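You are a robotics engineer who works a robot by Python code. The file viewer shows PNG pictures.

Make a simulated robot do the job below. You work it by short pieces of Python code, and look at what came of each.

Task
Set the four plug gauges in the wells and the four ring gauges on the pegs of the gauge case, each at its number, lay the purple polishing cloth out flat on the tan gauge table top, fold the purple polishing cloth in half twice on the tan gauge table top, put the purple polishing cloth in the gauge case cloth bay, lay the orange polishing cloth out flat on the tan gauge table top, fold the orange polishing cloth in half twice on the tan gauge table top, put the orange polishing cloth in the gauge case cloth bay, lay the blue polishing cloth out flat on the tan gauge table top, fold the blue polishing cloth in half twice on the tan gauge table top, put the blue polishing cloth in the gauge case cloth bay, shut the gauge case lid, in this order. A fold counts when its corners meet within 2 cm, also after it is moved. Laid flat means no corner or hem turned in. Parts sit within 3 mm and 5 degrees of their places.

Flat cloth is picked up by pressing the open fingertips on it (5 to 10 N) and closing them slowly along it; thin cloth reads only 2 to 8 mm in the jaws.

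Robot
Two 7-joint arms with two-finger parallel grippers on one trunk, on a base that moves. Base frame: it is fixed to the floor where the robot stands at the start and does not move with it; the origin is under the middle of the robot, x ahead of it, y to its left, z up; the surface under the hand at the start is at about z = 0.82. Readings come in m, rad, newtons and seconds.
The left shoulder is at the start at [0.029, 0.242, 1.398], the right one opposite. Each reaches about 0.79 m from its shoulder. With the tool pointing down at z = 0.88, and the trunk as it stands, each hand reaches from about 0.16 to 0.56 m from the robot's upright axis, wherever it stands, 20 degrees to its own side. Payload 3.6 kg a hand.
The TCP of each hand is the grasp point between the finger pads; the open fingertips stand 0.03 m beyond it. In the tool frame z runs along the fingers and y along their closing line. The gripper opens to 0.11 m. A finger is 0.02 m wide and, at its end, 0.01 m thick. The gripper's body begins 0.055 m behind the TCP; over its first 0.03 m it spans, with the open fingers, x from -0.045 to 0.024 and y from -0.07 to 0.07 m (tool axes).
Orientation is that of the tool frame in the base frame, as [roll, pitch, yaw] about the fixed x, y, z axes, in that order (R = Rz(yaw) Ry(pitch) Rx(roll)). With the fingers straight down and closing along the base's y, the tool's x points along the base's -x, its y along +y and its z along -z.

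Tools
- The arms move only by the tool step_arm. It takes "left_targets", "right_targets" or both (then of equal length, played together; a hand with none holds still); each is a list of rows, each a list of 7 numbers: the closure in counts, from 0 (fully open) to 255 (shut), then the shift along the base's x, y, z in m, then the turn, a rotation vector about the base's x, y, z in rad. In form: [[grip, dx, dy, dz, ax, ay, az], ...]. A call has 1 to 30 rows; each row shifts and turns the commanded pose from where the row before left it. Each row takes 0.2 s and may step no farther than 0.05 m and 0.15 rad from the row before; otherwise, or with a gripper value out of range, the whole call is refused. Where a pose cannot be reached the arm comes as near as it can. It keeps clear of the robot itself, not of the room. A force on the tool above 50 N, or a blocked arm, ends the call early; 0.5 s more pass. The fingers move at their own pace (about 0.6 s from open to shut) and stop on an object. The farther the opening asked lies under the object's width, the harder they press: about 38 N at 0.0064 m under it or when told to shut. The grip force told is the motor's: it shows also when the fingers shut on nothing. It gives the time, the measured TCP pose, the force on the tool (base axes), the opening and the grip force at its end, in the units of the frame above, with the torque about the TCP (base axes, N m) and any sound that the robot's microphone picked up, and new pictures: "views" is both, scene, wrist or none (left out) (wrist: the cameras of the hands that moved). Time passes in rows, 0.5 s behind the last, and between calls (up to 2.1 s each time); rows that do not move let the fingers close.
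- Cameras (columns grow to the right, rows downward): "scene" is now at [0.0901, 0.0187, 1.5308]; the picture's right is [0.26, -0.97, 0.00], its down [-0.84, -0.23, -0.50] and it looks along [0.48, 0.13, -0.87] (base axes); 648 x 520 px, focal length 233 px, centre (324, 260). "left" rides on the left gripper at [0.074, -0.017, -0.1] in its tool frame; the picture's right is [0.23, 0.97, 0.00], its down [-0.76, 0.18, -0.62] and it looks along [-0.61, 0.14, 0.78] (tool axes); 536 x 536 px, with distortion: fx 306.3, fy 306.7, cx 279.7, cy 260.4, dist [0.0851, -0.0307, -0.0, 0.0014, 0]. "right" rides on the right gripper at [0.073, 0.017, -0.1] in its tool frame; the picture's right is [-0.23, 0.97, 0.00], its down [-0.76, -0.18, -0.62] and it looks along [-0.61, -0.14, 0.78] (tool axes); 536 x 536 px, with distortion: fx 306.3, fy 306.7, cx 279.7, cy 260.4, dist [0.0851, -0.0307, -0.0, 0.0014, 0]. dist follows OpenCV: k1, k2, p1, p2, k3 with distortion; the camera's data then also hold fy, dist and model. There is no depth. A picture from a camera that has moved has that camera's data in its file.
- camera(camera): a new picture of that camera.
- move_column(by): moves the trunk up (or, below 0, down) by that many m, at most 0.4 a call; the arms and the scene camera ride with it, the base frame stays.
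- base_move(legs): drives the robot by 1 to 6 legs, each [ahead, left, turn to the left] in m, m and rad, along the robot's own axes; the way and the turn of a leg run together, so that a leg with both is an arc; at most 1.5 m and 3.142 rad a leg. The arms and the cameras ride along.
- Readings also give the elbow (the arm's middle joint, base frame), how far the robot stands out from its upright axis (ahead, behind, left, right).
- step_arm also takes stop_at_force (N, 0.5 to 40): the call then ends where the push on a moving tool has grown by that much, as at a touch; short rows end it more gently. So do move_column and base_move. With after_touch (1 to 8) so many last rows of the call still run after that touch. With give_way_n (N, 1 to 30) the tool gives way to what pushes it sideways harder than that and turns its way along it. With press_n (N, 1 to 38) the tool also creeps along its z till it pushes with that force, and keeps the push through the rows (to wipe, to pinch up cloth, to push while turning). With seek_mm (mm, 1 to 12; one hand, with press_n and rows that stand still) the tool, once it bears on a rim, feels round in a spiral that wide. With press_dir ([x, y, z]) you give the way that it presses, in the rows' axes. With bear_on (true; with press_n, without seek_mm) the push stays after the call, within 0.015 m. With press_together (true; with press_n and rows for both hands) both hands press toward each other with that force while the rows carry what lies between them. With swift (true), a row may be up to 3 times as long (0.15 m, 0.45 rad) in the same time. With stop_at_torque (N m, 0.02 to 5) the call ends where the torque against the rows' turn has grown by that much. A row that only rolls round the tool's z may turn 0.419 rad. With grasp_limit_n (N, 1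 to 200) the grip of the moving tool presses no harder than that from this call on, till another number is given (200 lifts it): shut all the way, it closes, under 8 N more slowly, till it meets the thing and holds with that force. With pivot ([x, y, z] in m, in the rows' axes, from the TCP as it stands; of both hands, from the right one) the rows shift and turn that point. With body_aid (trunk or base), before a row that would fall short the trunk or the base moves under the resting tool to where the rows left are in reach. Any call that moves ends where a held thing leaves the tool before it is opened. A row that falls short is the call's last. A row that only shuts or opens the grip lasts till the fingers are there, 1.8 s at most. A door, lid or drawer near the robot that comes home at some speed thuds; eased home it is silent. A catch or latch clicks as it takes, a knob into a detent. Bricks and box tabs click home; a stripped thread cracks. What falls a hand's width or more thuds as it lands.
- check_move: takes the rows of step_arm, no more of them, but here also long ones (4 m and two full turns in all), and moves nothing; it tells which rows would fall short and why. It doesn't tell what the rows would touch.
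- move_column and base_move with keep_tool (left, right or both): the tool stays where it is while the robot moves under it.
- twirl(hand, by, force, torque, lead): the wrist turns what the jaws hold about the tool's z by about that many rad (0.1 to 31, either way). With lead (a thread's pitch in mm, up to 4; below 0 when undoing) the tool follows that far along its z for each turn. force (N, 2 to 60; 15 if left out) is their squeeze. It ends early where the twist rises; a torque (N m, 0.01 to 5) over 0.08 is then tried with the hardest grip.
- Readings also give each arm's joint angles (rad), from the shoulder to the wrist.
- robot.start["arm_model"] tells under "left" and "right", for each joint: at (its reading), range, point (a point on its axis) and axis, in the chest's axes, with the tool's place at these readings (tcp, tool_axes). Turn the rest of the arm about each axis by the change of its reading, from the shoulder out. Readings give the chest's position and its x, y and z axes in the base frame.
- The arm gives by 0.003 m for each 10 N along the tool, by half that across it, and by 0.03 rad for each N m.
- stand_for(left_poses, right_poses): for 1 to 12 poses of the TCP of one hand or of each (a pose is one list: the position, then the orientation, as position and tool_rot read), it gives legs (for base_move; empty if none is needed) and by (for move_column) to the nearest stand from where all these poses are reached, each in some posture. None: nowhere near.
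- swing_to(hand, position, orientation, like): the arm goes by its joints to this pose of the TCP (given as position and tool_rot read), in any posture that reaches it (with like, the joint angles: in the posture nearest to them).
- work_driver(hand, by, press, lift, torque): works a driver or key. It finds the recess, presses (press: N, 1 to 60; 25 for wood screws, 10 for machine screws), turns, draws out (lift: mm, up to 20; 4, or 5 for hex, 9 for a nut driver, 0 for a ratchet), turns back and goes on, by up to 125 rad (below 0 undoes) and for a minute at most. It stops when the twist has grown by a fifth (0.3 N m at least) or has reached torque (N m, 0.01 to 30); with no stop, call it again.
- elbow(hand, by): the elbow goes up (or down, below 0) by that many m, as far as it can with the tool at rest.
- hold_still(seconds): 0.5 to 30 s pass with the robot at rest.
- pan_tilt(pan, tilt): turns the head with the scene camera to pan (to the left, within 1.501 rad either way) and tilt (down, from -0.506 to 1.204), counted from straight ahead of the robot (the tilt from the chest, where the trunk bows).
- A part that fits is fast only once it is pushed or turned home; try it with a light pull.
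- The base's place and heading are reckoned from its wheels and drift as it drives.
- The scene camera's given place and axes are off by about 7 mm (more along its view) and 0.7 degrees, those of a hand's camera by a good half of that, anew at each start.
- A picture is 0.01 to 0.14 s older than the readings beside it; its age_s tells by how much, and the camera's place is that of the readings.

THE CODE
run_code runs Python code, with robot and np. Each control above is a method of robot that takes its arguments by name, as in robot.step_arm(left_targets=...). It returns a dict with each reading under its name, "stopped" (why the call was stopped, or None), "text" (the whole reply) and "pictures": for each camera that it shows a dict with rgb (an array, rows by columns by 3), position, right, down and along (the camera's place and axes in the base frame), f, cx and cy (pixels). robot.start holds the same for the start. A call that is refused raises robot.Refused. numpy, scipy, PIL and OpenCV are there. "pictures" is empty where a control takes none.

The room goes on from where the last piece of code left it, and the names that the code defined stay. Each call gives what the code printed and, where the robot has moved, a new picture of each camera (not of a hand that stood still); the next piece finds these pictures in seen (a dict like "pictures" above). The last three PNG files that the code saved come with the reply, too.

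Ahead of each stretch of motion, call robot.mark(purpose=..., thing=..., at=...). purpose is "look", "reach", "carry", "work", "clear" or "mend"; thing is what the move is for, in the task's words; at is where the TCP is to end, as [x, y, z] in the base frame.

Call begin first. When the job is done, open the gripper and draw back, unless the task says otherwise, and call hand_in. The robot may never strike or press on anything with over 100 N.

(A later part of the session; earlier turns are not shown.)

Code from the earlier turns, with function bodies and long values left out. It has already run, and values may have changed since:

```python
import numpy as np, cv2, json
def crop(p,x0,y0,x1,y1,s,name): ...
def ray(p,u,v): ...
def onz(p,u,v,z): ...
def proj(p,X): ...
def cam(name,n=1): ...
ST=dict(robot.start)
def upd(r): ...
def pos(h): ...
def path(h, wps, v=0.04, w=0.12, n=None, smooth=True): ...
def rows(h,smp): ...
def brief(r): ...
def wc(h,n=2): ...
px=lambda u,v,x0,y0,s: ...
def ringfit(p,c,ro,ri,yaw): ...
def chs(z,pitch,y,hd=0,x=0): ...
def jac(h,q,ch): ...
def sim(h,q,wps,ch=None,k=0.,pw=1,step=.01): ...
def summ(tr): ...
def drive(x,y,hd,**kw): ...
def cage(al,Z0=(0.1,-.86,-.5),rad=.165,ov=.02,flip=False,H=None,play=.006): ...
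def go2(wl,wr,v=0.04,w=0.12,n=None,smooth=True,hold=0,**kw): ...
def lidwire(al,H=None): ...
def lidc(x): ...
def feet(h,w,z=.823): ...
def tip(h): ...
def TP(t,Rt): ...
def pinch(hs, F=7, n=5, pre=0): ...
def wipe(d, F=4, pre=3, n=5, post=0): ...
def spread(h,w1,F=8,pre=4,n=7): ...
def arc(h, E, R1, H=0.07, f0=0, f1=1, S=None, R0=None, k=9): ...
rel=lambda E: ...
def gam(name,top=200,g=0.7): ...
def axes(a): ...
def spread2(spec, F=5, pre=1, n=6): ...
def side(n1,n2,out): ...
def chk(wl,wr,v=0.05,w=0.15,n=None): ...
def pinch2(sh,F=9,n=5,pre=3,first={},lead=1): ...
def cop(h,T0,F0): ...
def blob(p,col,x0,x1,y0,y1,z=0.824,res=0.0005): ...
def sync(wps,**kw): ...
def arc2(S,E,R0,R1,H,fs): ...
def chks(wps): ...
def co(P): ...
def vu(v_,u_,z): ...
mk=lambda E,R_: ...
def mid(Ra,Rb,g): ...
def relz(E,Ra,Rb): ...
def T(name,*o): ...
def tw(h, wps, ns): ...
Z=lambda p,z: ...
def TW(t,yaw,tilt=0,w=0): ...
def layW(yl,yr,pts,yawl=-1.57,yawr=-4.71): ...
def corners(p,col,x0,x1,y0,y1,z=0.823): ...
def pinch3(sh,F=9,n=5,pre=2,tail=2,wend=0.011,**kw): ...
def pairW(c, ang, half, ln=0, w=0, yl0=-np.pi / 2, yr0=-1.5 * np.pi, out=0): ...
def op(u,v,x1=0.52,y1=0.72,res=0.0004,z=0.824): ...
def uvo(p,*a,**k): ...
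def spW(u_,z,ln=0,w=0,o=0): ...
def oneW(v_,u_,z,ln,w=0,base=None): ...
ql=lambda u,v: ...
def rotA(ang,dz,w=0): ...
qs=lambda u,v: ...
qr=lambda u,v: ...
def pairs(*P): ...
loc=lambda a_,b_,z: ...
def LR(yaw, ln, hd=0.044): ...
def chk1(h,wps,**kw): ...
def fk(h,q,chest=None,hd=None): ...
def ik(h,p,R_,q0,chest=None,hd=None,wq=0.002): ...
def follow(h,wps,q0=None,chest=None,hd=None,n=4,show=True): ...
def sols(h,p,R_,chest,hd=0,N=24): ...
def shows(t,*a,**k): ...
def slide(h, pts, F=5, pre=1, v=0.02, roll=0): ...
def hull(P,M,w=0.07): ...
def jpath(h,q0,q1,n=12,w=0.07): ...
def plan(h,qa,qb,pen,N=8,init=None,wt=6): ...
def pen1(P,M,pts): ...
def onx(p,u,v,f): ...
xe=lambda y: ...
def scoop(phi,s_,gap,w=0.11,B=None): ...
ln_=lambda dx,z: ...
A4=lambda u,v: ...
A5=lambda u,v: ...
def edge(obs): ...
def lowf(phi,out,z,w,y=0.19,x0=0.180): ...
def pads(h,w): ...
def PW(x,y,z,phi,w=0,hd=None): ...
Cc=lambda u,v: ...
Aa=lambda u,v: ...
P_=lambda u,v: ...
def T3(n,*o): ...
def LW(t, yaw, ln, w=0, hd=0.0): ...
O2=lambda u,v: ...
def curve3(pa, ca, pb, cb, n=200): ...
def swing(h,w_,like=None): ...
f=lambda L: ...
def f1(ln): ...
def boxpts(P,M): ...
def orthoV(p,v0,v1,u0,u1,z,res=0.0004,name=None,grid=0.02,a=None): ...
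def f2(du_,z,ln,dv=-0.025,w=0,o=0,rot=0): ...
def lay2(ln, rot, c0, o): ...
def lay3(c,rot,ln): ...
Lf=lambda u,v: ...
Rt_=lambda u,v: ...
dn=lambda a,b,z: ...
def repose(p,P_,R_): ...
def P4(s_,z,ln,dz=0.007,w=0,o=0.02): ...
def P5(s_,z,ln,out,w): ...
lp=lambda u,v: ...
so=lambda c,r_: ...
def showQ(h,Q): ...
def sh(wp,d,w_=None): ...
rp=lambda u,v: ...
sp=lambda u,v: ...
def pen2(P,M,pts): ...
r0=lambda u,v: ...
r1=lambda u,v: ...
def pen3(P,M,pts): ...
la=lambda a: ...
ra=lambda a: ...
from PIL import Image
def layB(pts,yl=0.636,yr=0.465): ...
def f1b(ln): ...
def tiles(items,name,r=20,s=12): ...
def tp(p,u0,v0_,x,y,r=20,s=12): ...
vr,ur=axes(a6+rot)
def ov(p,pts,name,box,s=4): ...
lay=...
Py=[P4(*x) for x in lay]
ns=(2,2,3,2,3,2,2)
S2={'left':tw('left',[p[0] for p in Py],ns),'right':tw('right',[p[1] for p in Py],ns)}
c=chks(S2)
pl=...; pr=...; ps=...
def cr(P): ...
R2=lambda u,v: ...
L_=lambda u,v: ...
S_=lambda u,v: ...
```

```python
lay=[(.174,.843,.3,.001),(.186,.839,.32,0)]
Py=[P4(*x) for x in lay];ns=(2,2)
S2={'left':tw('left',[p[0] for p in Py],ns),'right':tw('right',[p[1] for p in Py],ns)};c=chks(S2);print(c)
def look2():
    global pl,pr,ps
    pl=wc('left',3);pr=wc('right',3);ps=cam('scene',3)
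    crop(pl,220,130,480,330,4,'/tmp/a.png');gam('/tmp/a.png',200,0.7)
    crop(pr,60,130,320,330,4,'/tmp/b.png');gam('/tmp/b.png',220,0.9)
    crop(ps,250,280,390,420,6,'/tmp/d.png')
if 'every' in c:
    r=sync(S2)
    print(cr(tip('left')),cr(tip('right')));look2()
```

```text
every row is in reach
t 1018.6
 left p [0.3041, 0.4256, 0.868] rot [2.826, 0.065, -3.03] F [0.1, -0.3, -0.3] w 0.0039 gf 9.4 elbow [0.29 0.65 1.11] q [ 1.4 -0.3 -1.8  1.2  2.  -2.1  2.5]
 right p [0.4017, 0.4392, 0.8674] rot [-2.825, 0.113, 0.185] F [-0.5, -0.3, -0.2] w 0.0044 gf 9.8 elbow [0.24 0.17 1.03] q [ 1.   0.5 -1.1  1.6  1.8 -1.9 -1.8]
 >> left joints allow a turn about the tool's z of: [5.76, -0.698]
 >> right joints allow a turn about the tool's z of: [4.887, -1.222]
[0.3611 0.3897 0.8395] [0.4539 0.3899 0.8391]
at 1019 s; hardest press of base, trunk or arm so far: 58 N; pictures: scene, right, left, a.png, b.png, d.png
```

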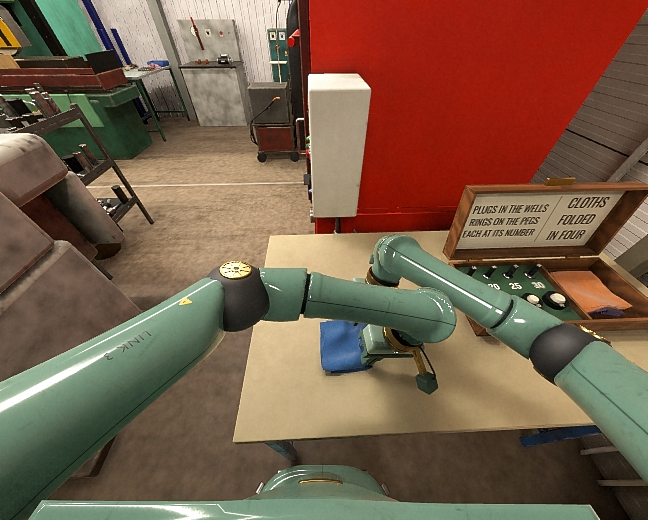

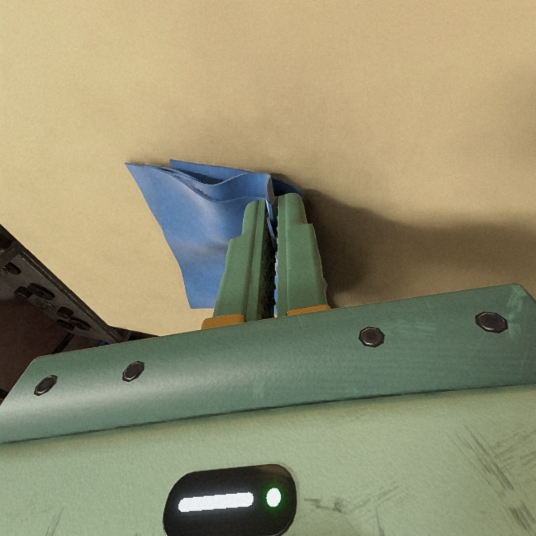

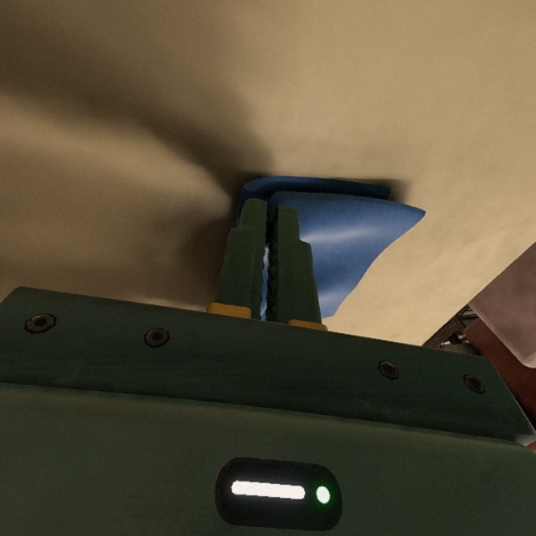

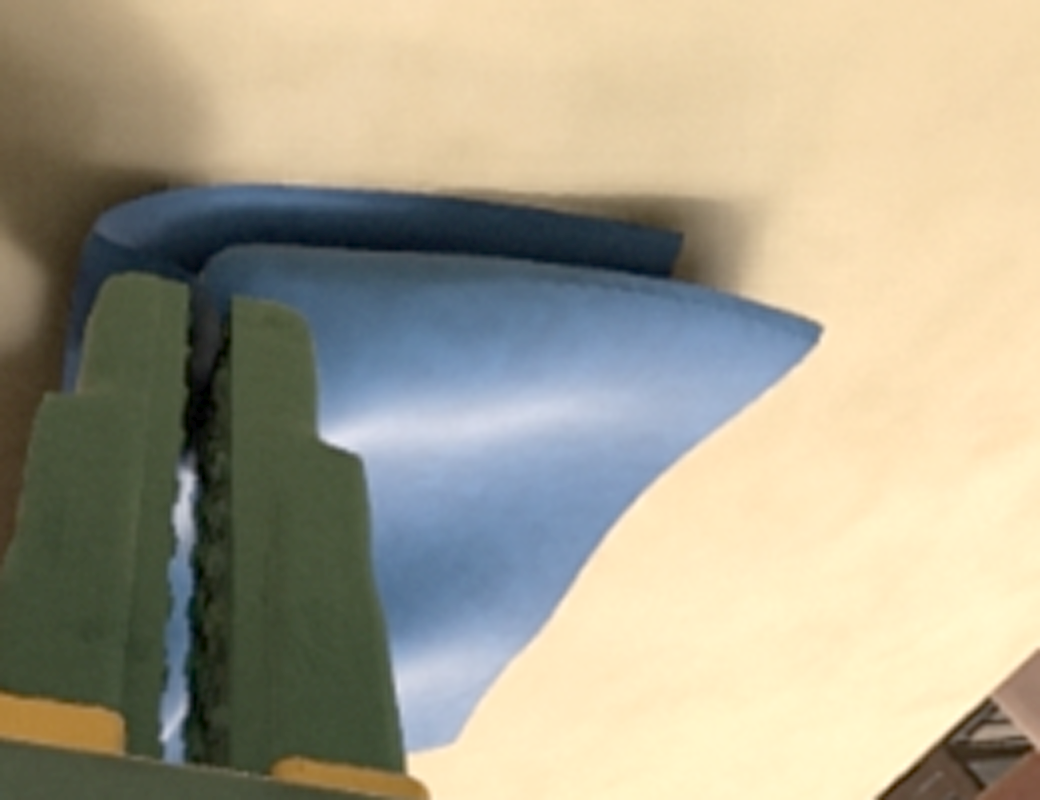

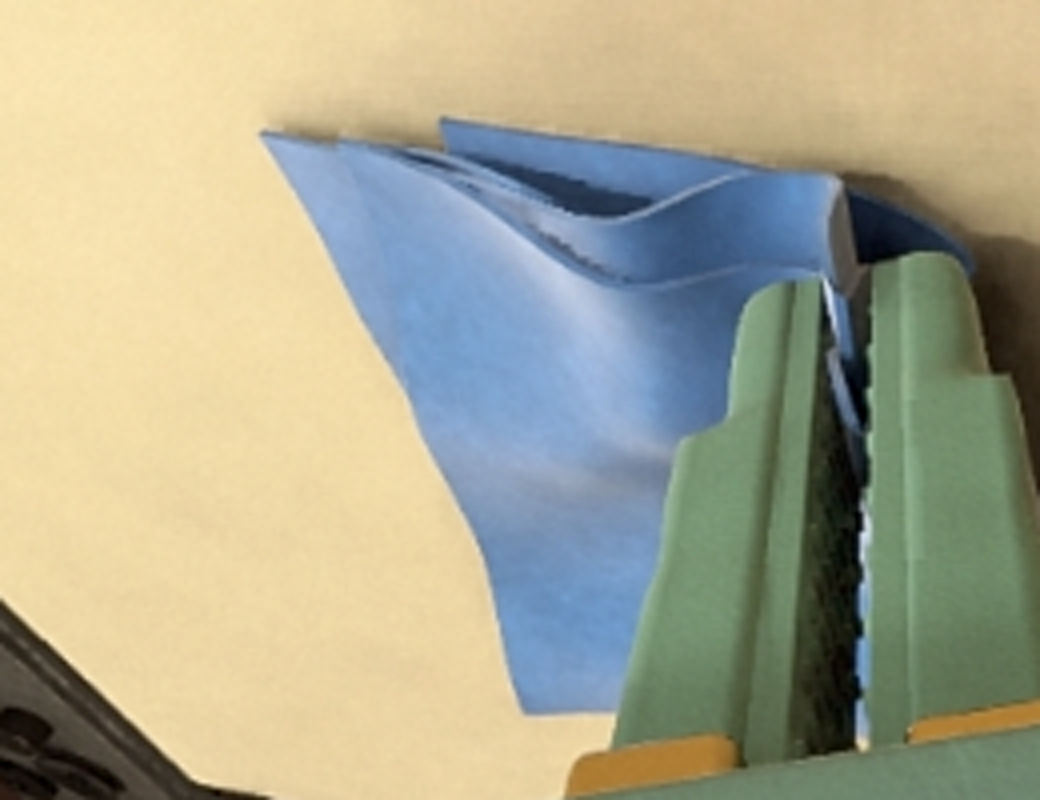

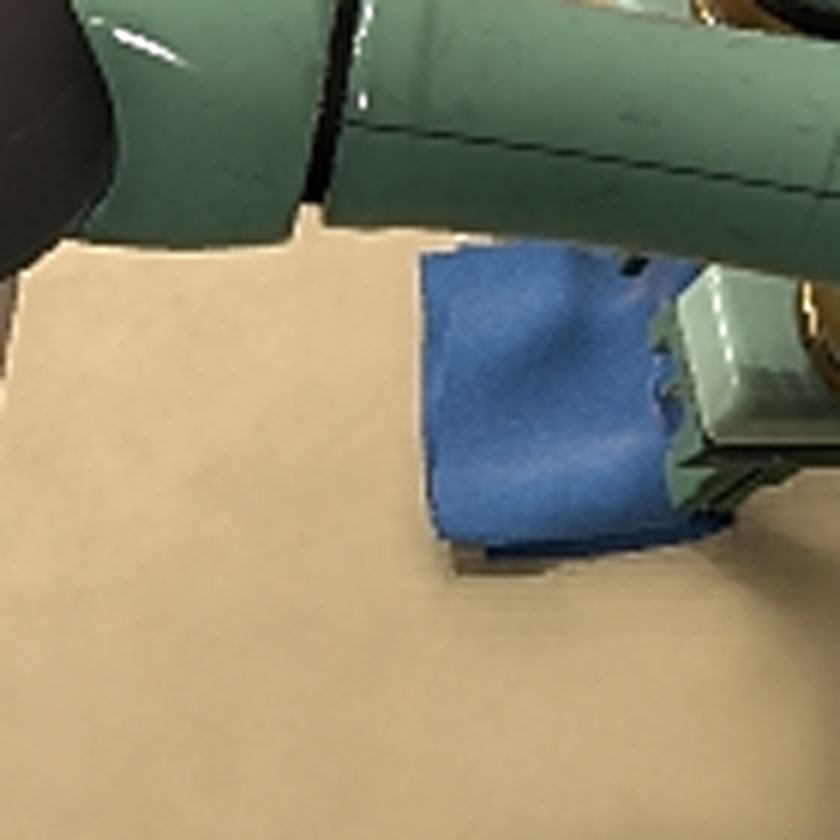

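```python
R2=lambda u,v:(pr,*px(u,v,60,130,4));L_=lambda u,v:(pl,*px(u,v,220,130,4));S_=lambda u,v:(ps,*px(u,v,250,280,6))
for nm,q,z in(('A',(260,131),.826),('D',(338,140),.828),('B',(385,147),.824),('C',(441,118),.822)): print(nm,cr(onz(*R2(*q),z)))
print(cr(T3('lip top',L_(824,327),R2(524,714),S_(442,540))))
print(cr(onz(*L_(684,235),.823)))
def poseL(P): return [*map(float,P[0]),*map(float,P[1].as_euler('xyz'))]
for ln in(0.4,0.5,0.6,0.8,0.9):
    a,b=P4(.195,.842,ln,0)
    print(ln,'L',robot.check_move(left_targets=rows('left',path('left',[a],n=6)))['text'][:260])
    print('   R',robot.check_move(right_targets=rows('right',path('right',[b],n=6)))['text'][:200])
a,b=P4(.2,.842,0.85,0);a0,b0=P4(.186,.839,0.32,0)
print(robot.stand_for(left_poses=[poseL(a0),poseL(a)],right_poses=[poseL(b0),poseL(b)]))
```

```text
A [0.4779 0.4781 0.826 ]
D [0.4772 0.4641 0.828 ]
B [0.4737 0.4613 0.824 ]
C [0.4764 0.4518 0.822 ]
lip top [0.2866 0.5329 0.8378] [0.0012, 0.0011, 0.0001]
[0.3562 0.4891 0.8378]
[0.3499 0.4682 0.823 ]
0.4 L every row is in reach
   R every row is in reach
0.5 L left hand would fall short: row 4 (row 4: the arm would meet the other arm; short by 0.003 m and 0.035 rad; no clear posture reaches the last pose from here; it does with the base 0.0 m ahead and -0.1 to the left; it does with the tool turned by [-0.262, -0.03
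   R every row is in reach
0.6 L left hand would fall short: row 3, 4 (row 3: joint 2 at its end (1 is at the shoulder); short by 0.004 m and 0.052 rad; no clear posture reaches the last pose from here; it does with the base 0.0 m ahead and -0.1 to the left; it does with the tool turned by [-
   R every row is in reach
0.8 L left hand would fall short: row 2, 3, 4, 5 (row 2: the arm would meet the other arm; short by 0.004 m and 0.087 rad; no clear posture reaches the last pose from here; it does with the base 0.0 m ahead and -0.1 to the left; it does with the tool turned by [-0.5
   R every row is in reach
0.9 L left hand would fall short: row 2, 3, 4, 5 (row 2: joint 2 at its end (1 is at the shoulder); short by 0.005 m and 0.122 rad; no clear posture reaches the last pose from here; it does with the base 0.0 m ahead and -0.1 to the left and the trunk moved by -0.3; 
   R every row is in reach
{'stopped': None, 'text': 'legs: [[-0.075, -0.15, 0.0]]\nby: -0.2', 'legs': [[-0.075, -0.15, 0.0]], 'by': -0.2, 'pictures': {}}
at 1019 s; hardest press of base, trunk or arm so far: 58 N; pictures: scene
```

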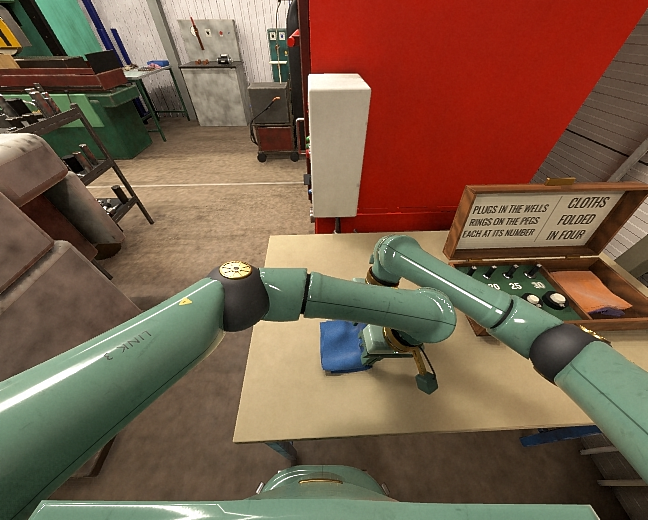

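```python
robot.mark(purpose='work',thing='blue polishing cloth',at=[float(x) for x in pos('right')])
b_old=np.array(ST['robot x, y, heading'])
r=upd(robot.base_move(legs=[[0,-0.11,0]],keep_tool='both'));brief(r);print(ST['robot x, y, heading'],ST['stands out'],ST['chest position'])
print(cr(tip('left')),cr(tip('right')))
for ln in(0.5,0.6,0.7,0.8,0.9):
    a,b=P4(.198,.842,ln,0)
    print(ln,robot.check_move(left_targets=rows('left',path('left',[a],n=6)),right_targets=rows('right',path('right',[b],n=6)))['text'][:300])
```

```text
t 1021.7
 left p [0.3046, 0.4258, 0.8673] rot [2.821, 0.067, -3.034] F [0.0, -0.7, -0.1] w 0.0039 gf 10.2 elbow [0.32 0.65 1.12] q [ 1.4  0.  -1.8  1.7  2.  -2.1  2.6]
 right p [0.4019, 0.439, 0.8676] rot [-2.822, 0.115, 0.176] F [-0.2, -0.4, -0.2] w 0.0044 gf 9.5 elbow [0.27 0.15 1.02] q [ 1.   0.2 -1.1  1.4  1.7 -1.9 -1.7]
[-0.049, 0.4271, -0.003] [0.57, 0.31, 0.3, 0.35] [-0.0031, 0.423, 1.2136]
[0.3617 0.39   0.8389] [0.4541 0.3897 0.8393]
0.5 every row is in reach
0.6 every row is in reach
0.7 every row is in reach
0.8 left hand would fall short: row 5 (row 5: the arm would meet the other arm; short by 0.003 m and 0.052 rad; the last pose is in reach with the trunk moved by -0.1 m; with body_aid the robot looks for a place from which the rows are in reach)
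0.9 left hand would fall short: row 4 (row 4: the arm would meet the other arm; short by 0.004 m and 0.087 rad; the last pose is in reach with the trunk moved by -0.1 m; with body_aid the robot looks for a place from which the rows are in reach)
at 1022 s; hardest press of base, trunk or arm so far: 58 N; pictures: scene
```

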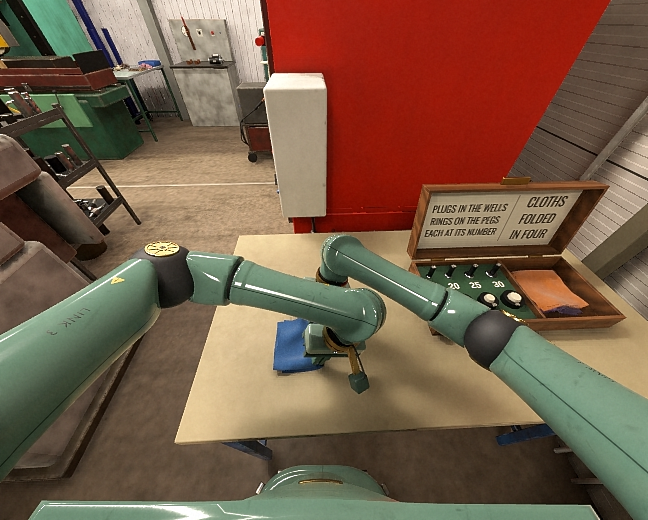

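```python
lay=[(.192,.842,.5,0),(.2,.841,.7,0)]
Py=[P4(*x) for x in lay];ns=(3,3)
S2={'left':tw('left',[p[0] for p in Py],ns),'right':tw('right',[p[1] for p in Py],ns)};c=chks(S2);print(c)
if 'every' in c:
    r=sync(S2)
    print(cr(tip('left')),cr(tip('right')));look2()
```

```text
every row is in reach
t 1023.3
 left p [0.3063, 0.4036, 0.8649] rot [2.473, 0.052, -3.051] F [-0.1, -1.0, -0.6] w 0.0039 gf 9.7 elbow [0.3  0.55 1.14] q [ 1.5 -0.3 -2.   1.3  2.4 -2.3  2.6]
 right p [0.4044, 0.4148, 0.8641] rot [-2.444, 0.091, 0.22] F [-0.6, -0.1, -0.2] w 0.0044 gf 10.0 elbow [0.23 0.11 0.99] q [ 0.8  0.3 -0.9  1.5  1.8 -1.7 -2. ]
 >> left joints allow a turn about the tool's z of: [5.934, -0.524]
 >> right joints allow a turn about the tool's z of: [5.76, -0.524]
[0.3603 0.3769 0.8414] [0.4532 0.3752 0.8412]
at 1023 s; hardest press of base, trunk or arm so far: 58 N; pictures: scene, right, left, a.png, b.png, d.png
```

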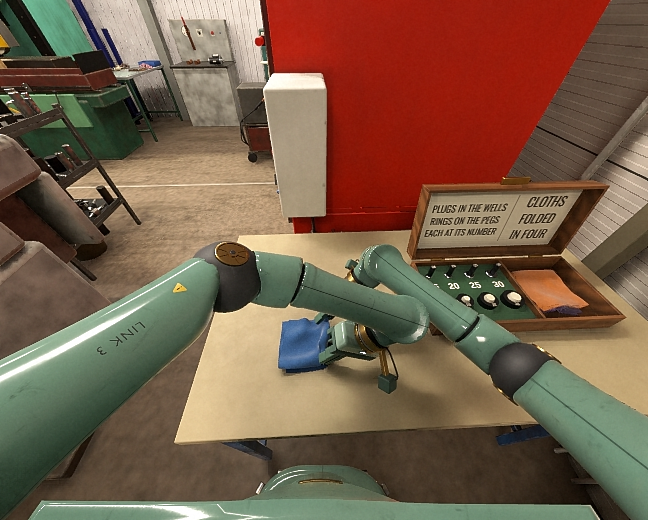

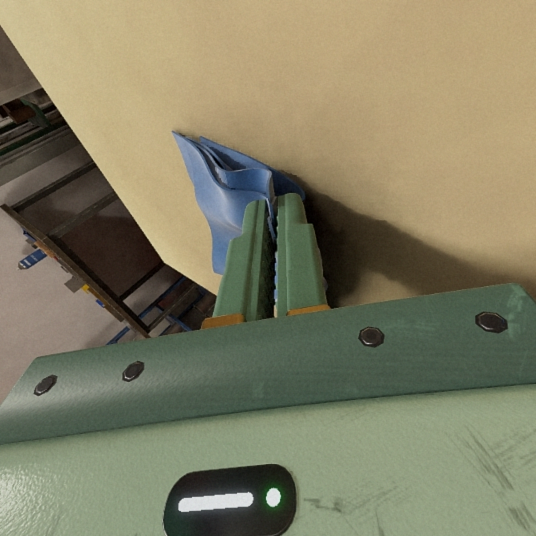

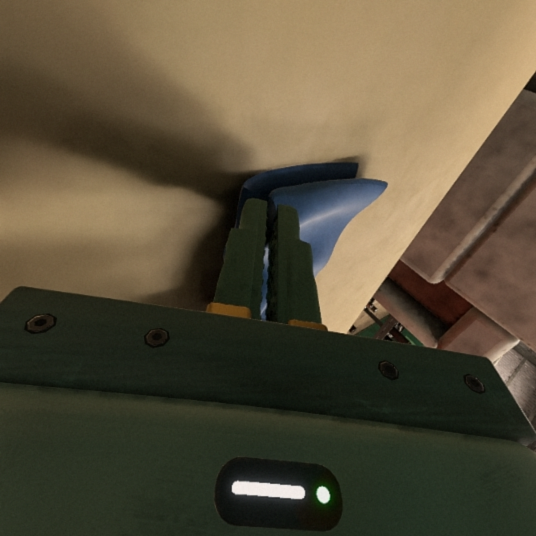

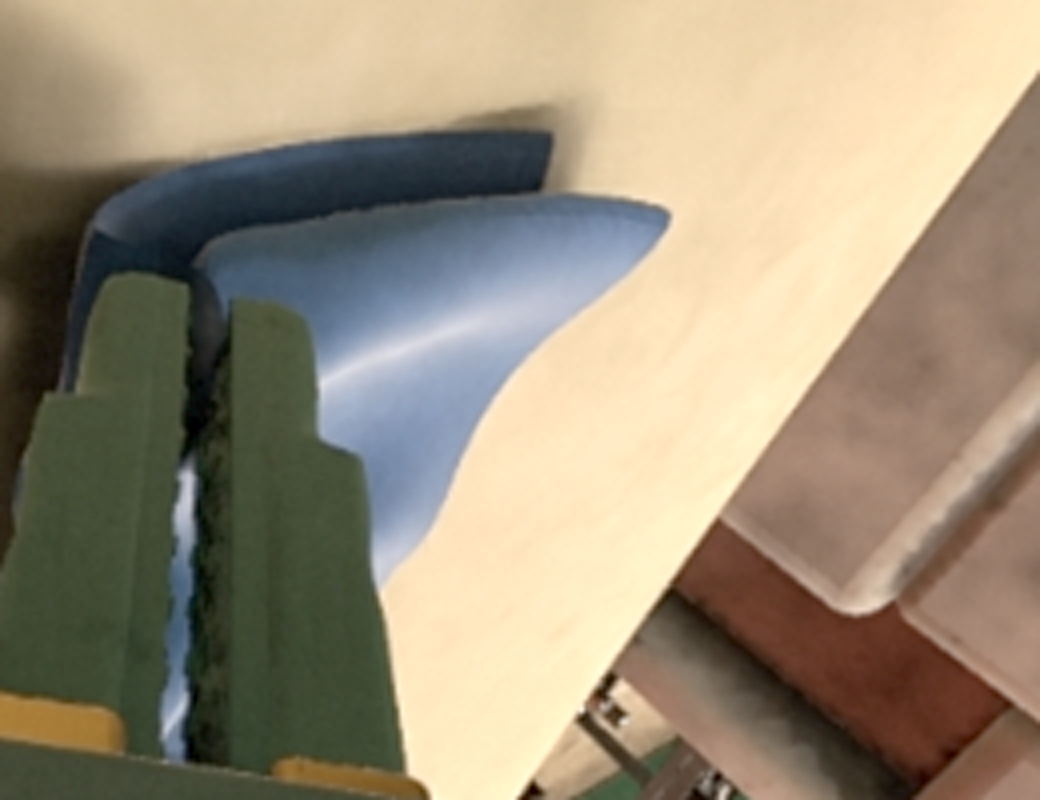

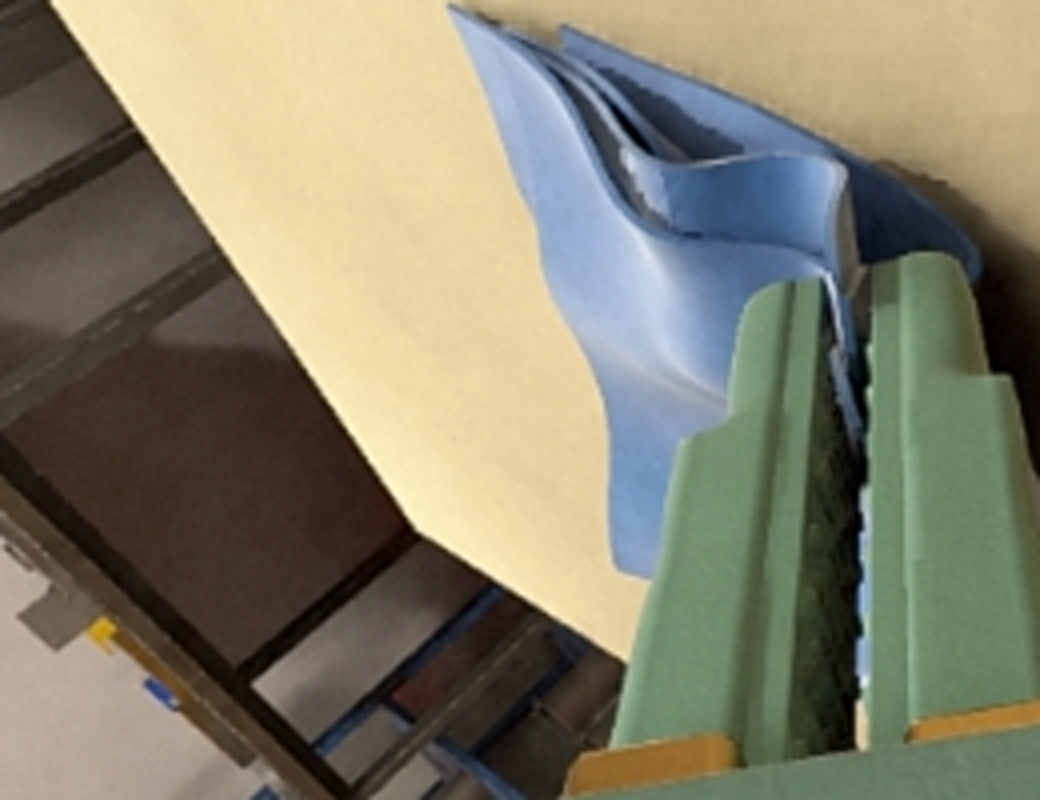

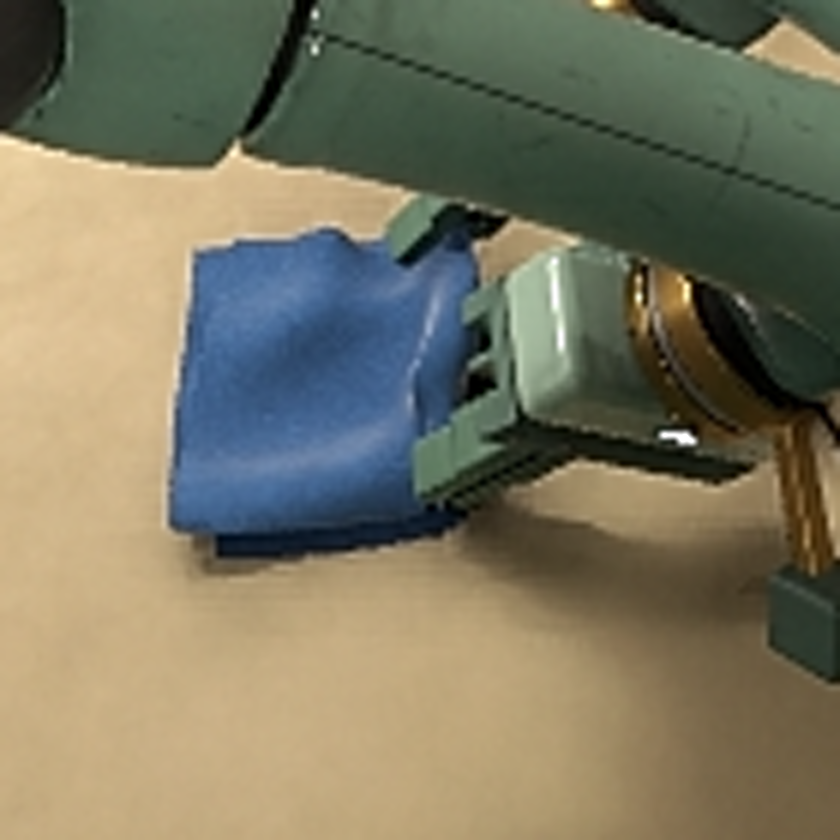

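```python
for nm,q,z in(('A',(448,5),.826),('D',(490,25),.828),('C',(560,24),.822)): print(nm,cr(onz(*R2(*q),z)))
print(cr(T3('A',R2(448,5),S_(193,253))),cr(T3('C',R2(560,24),S_(236,240))))
print(cr(T3('lip top',L_(671,213),R2(614,570),S_(170,527))))
print(cr(onz(*L_(553,132),.823)),cr(T3('lip bot',L_(553,132),S_(217,557))))
crop(pr,160,115,330,225,6,'/tmp/a.png');gam('/tmp/a.png',220,0.8)
```

```text
A [0.478  0.4647 0.826 ]
D [0.4774 0.4523 0.828 ]
C [0.4755 0.4443 0.822 ]
A [0.4088 0.5297 0.8239] [0.0005, 0.0005]
C [0.4124 0.5093 0.8227] [0.0043, 0.0043]
[0.4769 0.4693 0.8239] [0.4777 0.4487 0.8227]
lip top [0.2899 0.5218 0.8404] [0.0022, 0.0019, 0.0008]
[0.358  0.4777 0.8404]
lip bot [0.2859 0.5068 0.82  ] [0.0013, 0.0013]
[0.3484 0.4583 0.823 ] [0.352  0.4633 0.82  ]
at 1023 s; hardest press of base, trunk or arm so far: 58 N; pictures: a.png
```

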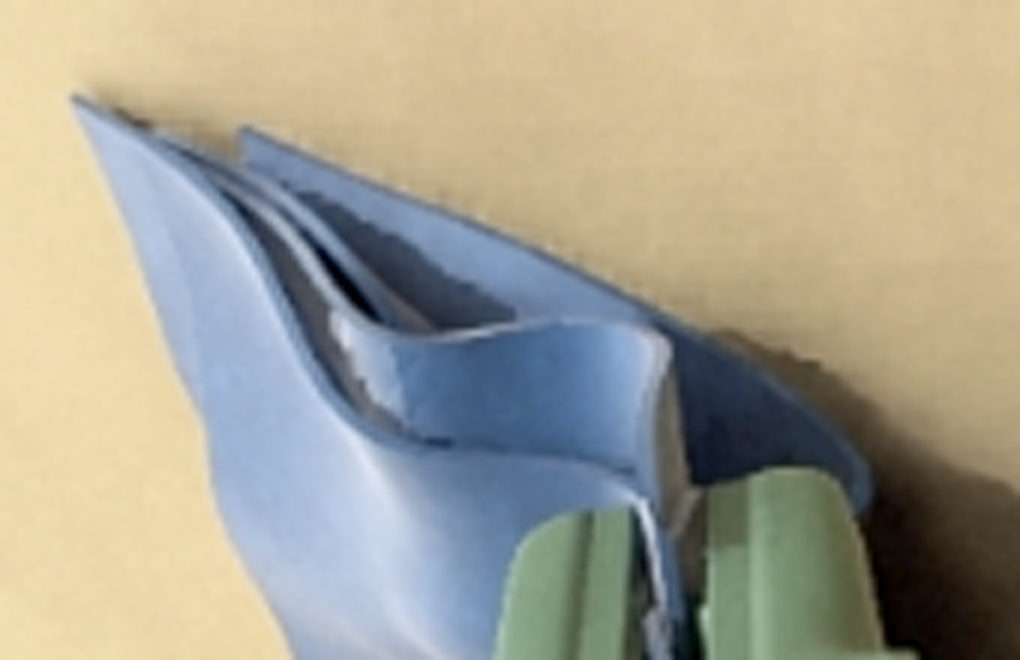

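```python
R3=lambda u,v:(pr,*px(u,v,160,115,6))
def onv(o,vv):
    O,d=ray(*o);return O+d*(vv-O@vr)/(d@vr)
for q in[(240,127),(450,225),(650,315),(780,395),(840,445),(872,490),(862,520)]: print('C hem',q,cr(onz(*R3(*q),.8225)),cr(onv(R3(*q),0.473)))
for q in[(72,95),(200,180),(290,260),(340,320),(420,337),(560,320),(660,335),(648,420),(660,520)]: print('A hem',q,cr(onv(R3(*q),0.474)))
for q in[(130,125),(230,210),(300,340),(380,435),(520,452),(630,490)]: print('D hem',q,cr(onv(R3(*q),0.472)))
for q in[(553,132),(300,145),(180,170),(110,200),(88,235),(70,330),(60,390)]: print('bot lip',q,cr(onv(L_(*q),0.348)))
for q in[(671,213),(560,195),(300,222),(215,240),(195,270),(210,330)]: print('top lip',q,cr(onv(L_(*q),0.350)))
crop(pl,215,150,335,260,8,'/tmp/a.png');gam('/tmp/a.png',120,0.6)
crop(pr,230,150,350,260,8,'/tmp/b.png');gam('/tmp/b.png',200,0.6)
```

```text
C hem (240, 127) [0.4758 0.4436 0.8225] [0.473  0.4503 0.8183]
C hem (450, 225) [0.4697 0.4174 0.8225] [0.473  0.4114 0.8271]
C hem (650, 315) [0.4647 0.3948 0.8225] [0.473  0.3831 0.8332]
C hem (780, 395) [0.4595 0.3818 0.8225] [0.473  0.3661 0.8389]
C hem (840, 445) [0.4558 0.3763 0.8225] [0.473  0.3583 0.8425]
C hem (872, 490) [0.4519 0.3737 0.8225] [0.473  0.3532 0.8459]
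C hem (862, 520) [0.4483 0.3755 0.8225] [0.473  0.3519 0.8488]
A hem (72, 95) [0.474  0.4766 0.8194]
A hem (200, 180) [0.474  0.4432 0.8292]
A hem (290, 260) [0.474  0.4208 0.8375]
A hem (340, 320) [0.474  0.4081 0.8434]
A hem (420, 337) [0.474  0.3989 0.843 ]
A hem (560, 320) [0.474  0.3886 0.8374]
A hem (660, 335) [0.474  0.379  0.8366]
A hem (648, 420) [0.474  0.3725 0.8458]
A hem (660, 520) [0.474  0.3639 0.8548]
D hem (130, 125) [0.472  0.4674 0.8198]
D hem (230, 210) [0.472  0.4391 0.83  ]
D hem (300, 340) [0.472  0.4129 0.8446]
D hem (380, 435) [0.472  0.3949 0.8525]
D hem (520, 452) [0.472  0.382  0.8502]
D hem (630, 490) [0.472  0.3706 0.8508]
bot lip (553, 132) [0.348  0.4574 0.8236]
bot lip (300, 145) [0.348  0.4092 0.8167]
bot lip (180, 170) [0.348  0.3869 0.8184]
bot lip (110, 200) [0.348  0.3734 0.8225]
bot lip (88, 235) [0.348  0.3663 0.8287]
bot lip (70, 330) [0.348  0.3543 0.8442]
bot lip (60, 390) [0.348  0.348  0.8526]
top lip (671, 213) [0.35   0.4614 0.8463]
top lip (560, 195) [0.35   0.4457 0.8366]
top lip (300, 222) [0.35   0.3982 0.831 ]
top lip (215, 240) [0.35   0.3837 0.8313]
top lip (195, 270) [0.35   0.3771 0.8362]
top lip (210, 330) [0.35   0.3714 0.847 ]
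at 1023 s; hardest press of base, trunk or arm so far: 58 N; pictures: a.png, b.png
```

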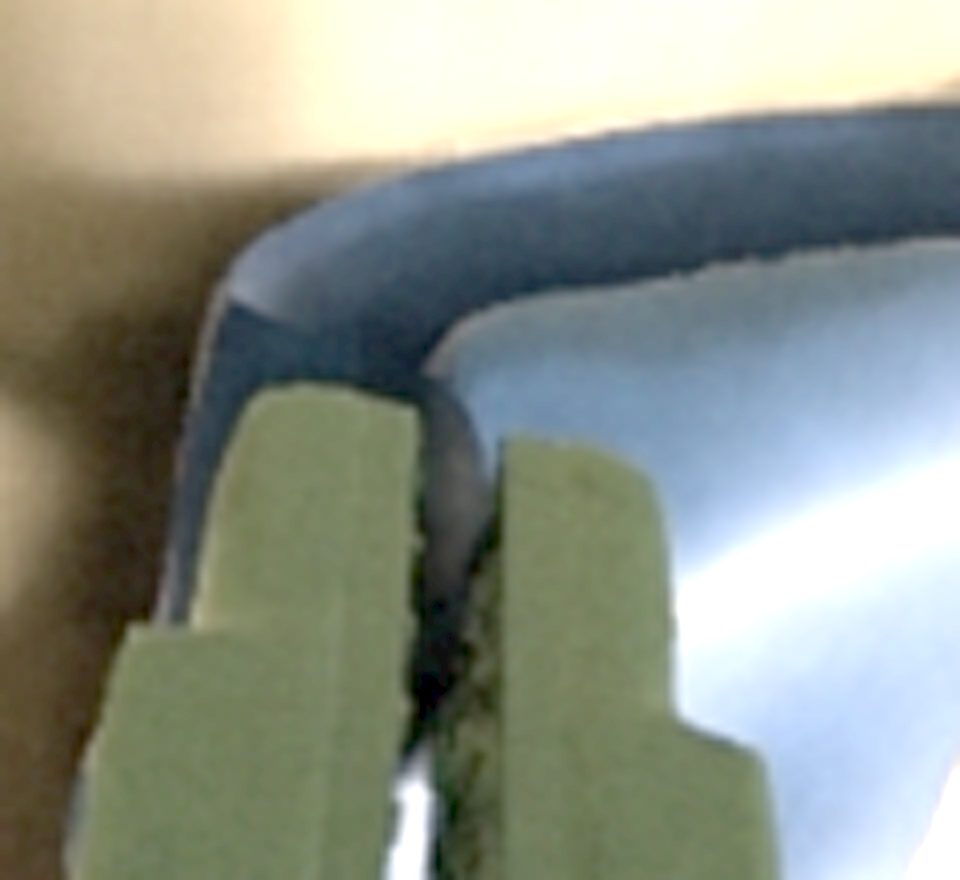

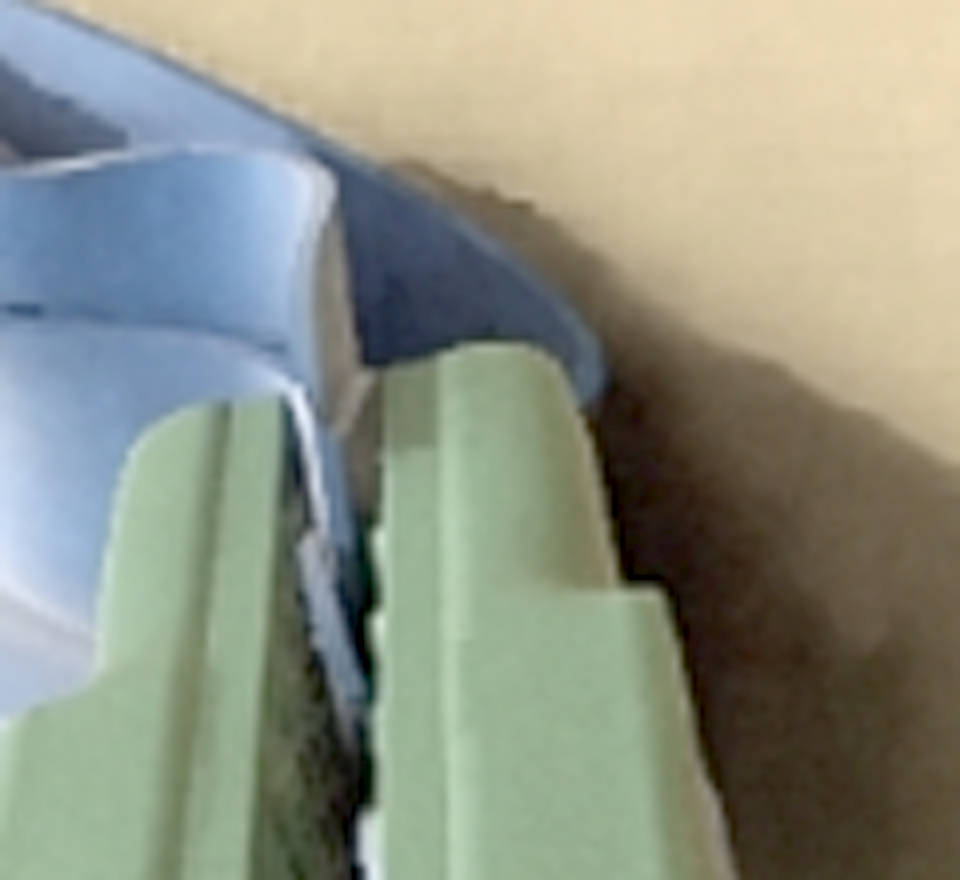

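```python
lay=[(.208,.839,.7,0),(.215,.8345,.7,0)]
Py=[P4(*x) for x in lay];ns=(2,2)
S2={'left':tw('left',[p[0] for p in Py],ns),'right':tw('right',[p[1] for p in Py],ns)};c=chks(S2);print(c)
if 'every' in c:
    r=sync(S2)
    print(cr(tip('left')),cr(tip('right')));look2()
    crop(pr,150,115,320,225,6,'/tmp/b.png');gam('/tmp/b.png',220,0.8)
```

```text
left hand would fall short: row 2 (row 2: the arm would meet the other arm; short by 0.003 m and 0.017 rad; the last pose is in reach with the trunk m
at 1023 s; hardest press of base, trunk or arm so far: 58 N; pictures: scene
```

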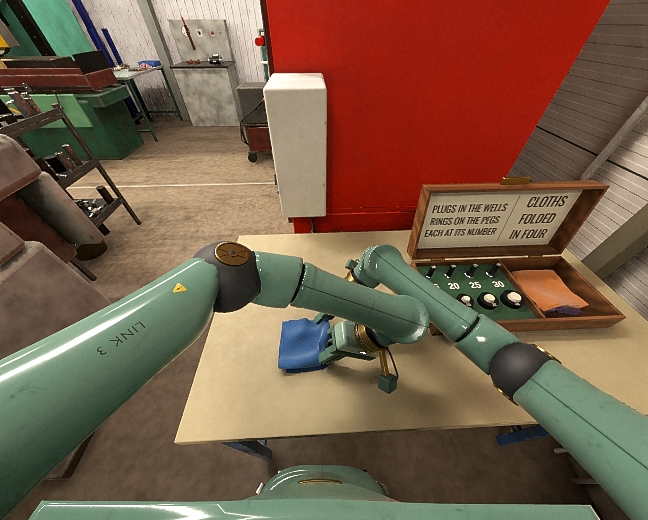

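```python
def P6(s_,z,lL,lR,w=0,out=0,dz=0):
    a,_=P4(s_,z,lL,dz,w);_,b=P4(s_,z,lR,dz,w)
    return (a[0]-vr*out,a[1],a[2]),(b[0]+vr*out,b[1],b[2])
for lL,lR in((.68,.85),(.65,.85),(.62,.8)):
    Py=[P6(.208,.839,(lL+.67)/2,(lR+.7)/2),P6(.215,.8355,lL,lR)];ns=(2,2)
    S2={'left':tw('left',[p[0] for p in Py],ns),'right':tw('right',[p[1] for p in Py],ns)};c=chks(S2);print(lL,lR,c)
    if 'every' in c: break
if 'every' in c:
    r=sync(S2)
    print(cr(tip('left')),cr(tip('right')));look2()
    crop(pr,160,100,330,210,6,'/tmp/b.png');gam('/tmp/b.png',220,0.8)
```

```text
0.68 0.85 every row is in reach
t 1024.4
 left p [0.3079, 0.3864, 0.8587] rot [2.466, 0.061, -3.049] F [-0.1, -0.8, -0.1] w 0.0039 gf 10.0 elbow [0.29 0.53 1.13] q [ 1.4 -0.4 -2.   1.2  2.4 -2.3  2.5]
 right p [0.4065, 0.3965, 0.8555] rot [-2.284, 0.077, 0.223] F [-0.3, 0.1, 0.1] w 0.0044 gf 9.9 elbow [0.21 0.1  0.98] q [ 0.7  0.3 -0.8  1.4  1.9 -1.6 -2.2]
 >> left joints allow a turn about the tool's z of: [5.934, -0.524]
 >> right joints allow a turn about the tool's z of: [5.934, -0.698]
[0.3597 0.3598 0.8353] [0.453  0.3602 0.8359]
at 1024 s; hardest press of base, trunk or arm so far: 58 N; pictures: scene, right, left, a.png, d.png, b.png
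```

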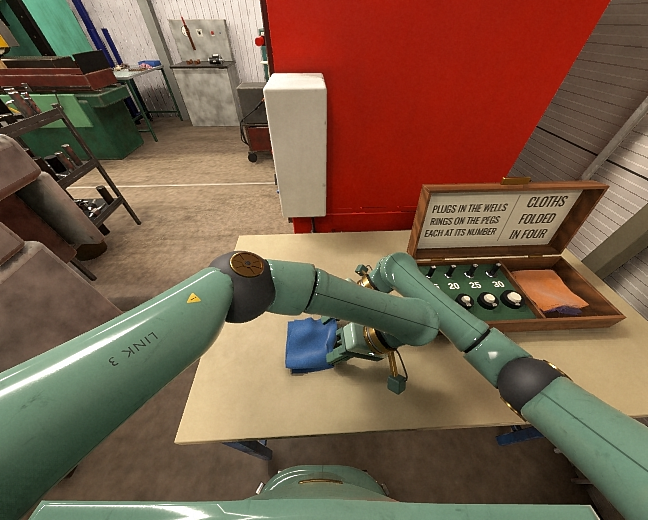

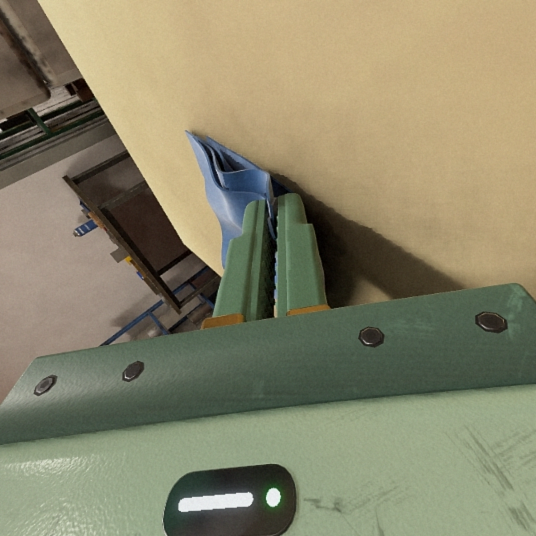

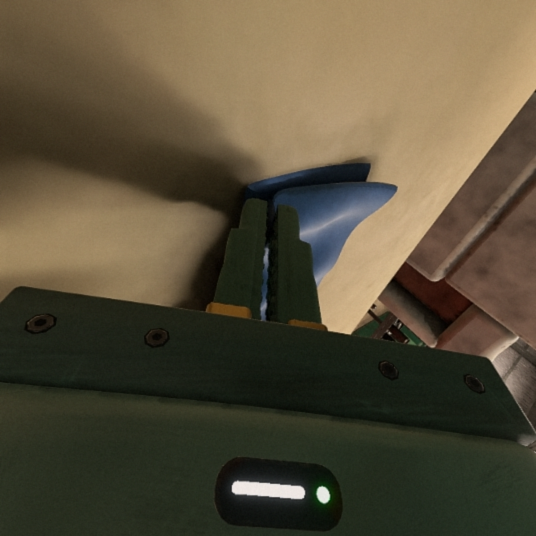

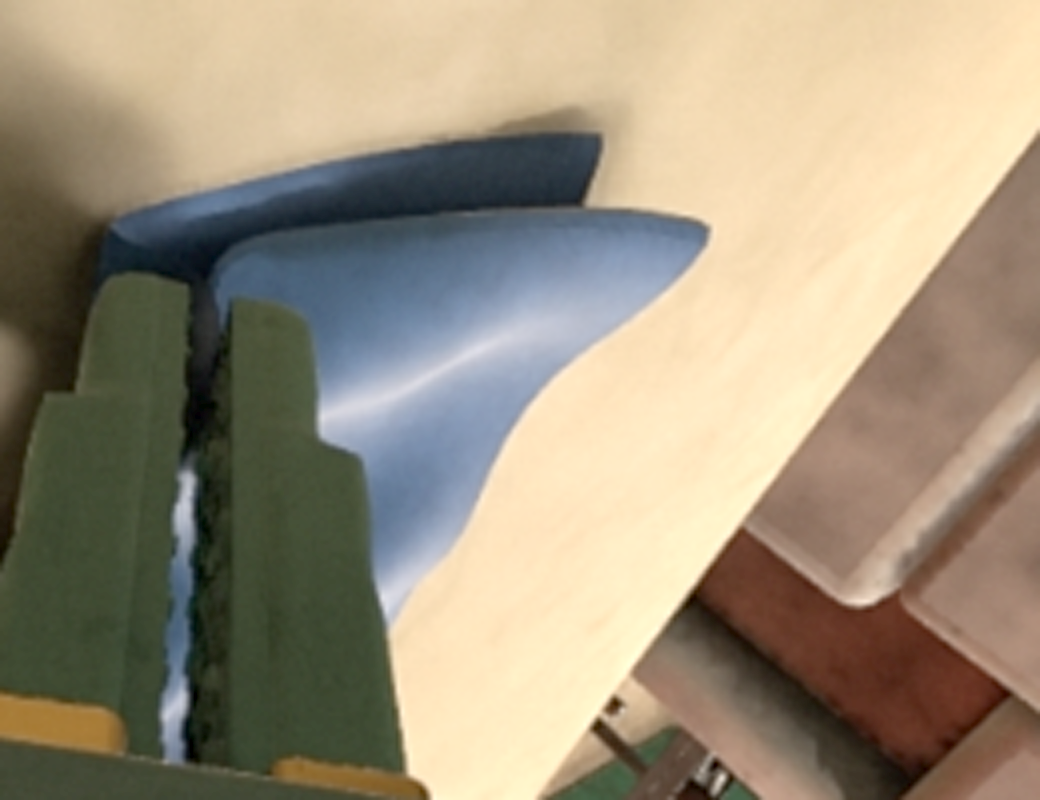

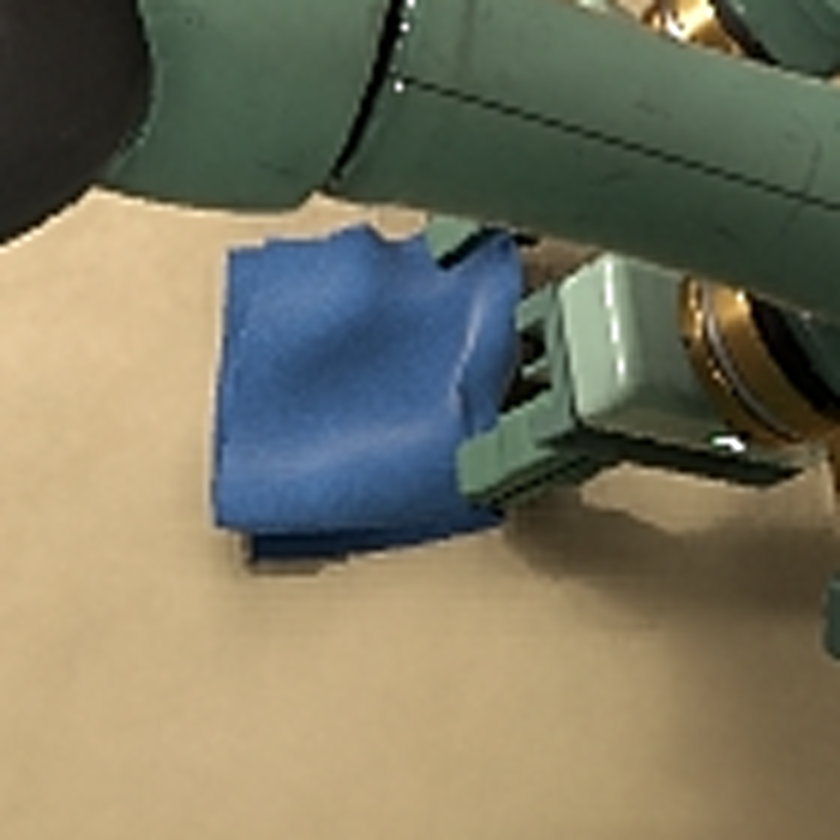

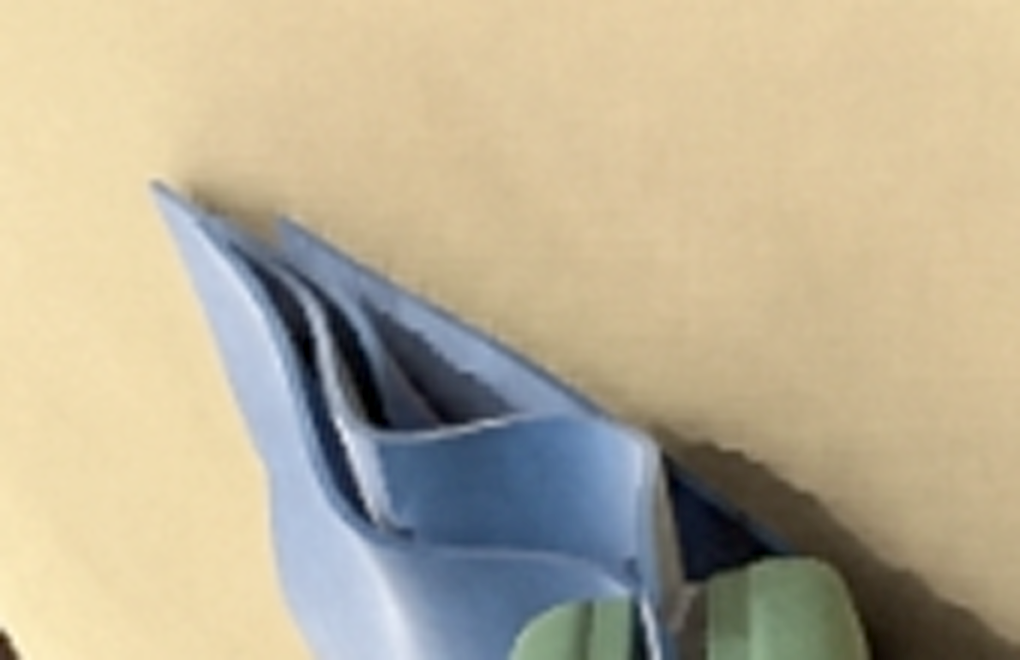

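```python
R3=lambda u,v:(pr,*px(u,v,160,100,6))
for nm,q,z in(('A',(152,180),.825),('D',(200,218),.827),('C',(278,215),.822)): print(nm,cr(onz(*R3(*q),z)))
print(cr(T3('A',R3(152,180),S_(228,251))),cr(T3('C',R3(278,215),S_(266,239))))
print(cr(T3('lip top',L_(710,231),S_(215,524))))
print(cr(onz(*L_(603,134),.823)),cr(T3('lip bot',L_(603,134),S_(252,562))))
print(cr(T3('hump',R3(372,530),S_(365,225))))
```

```text
A [0.4741 0.4552 0.825 ]
D [0.4733 0.4424 0.827 ]
C [0.4726 0.4355 0.822 ]
A [0.4088 0.5145 0.8256] [0.0004, 0.0004]
C [0.4122 0.4968 0.8242] [0.0038, 0.0038]
[0.4748 0.4543 0.8256] [0.4758 0.4363 0.8242]
lip top [0.291  0.5055 0.8404] [0.0008, 0.0008]
[0.3568 0.4614 0.8404]
lip bot [0.2844 0.4935 0.8209] [0.0008, 0.0008]
[0.3462 0.4465 0.823 ] [0.3487 0.4504 0.8209]
hump [0.4074 0.4536 0.8455] [0.0029, 0.0029]
[0.4652 0.3942 0.8455]
at 1024 s; hardest press of base, trunk or arm so far: 58 N; pictures: none, as the robot has not moved
```

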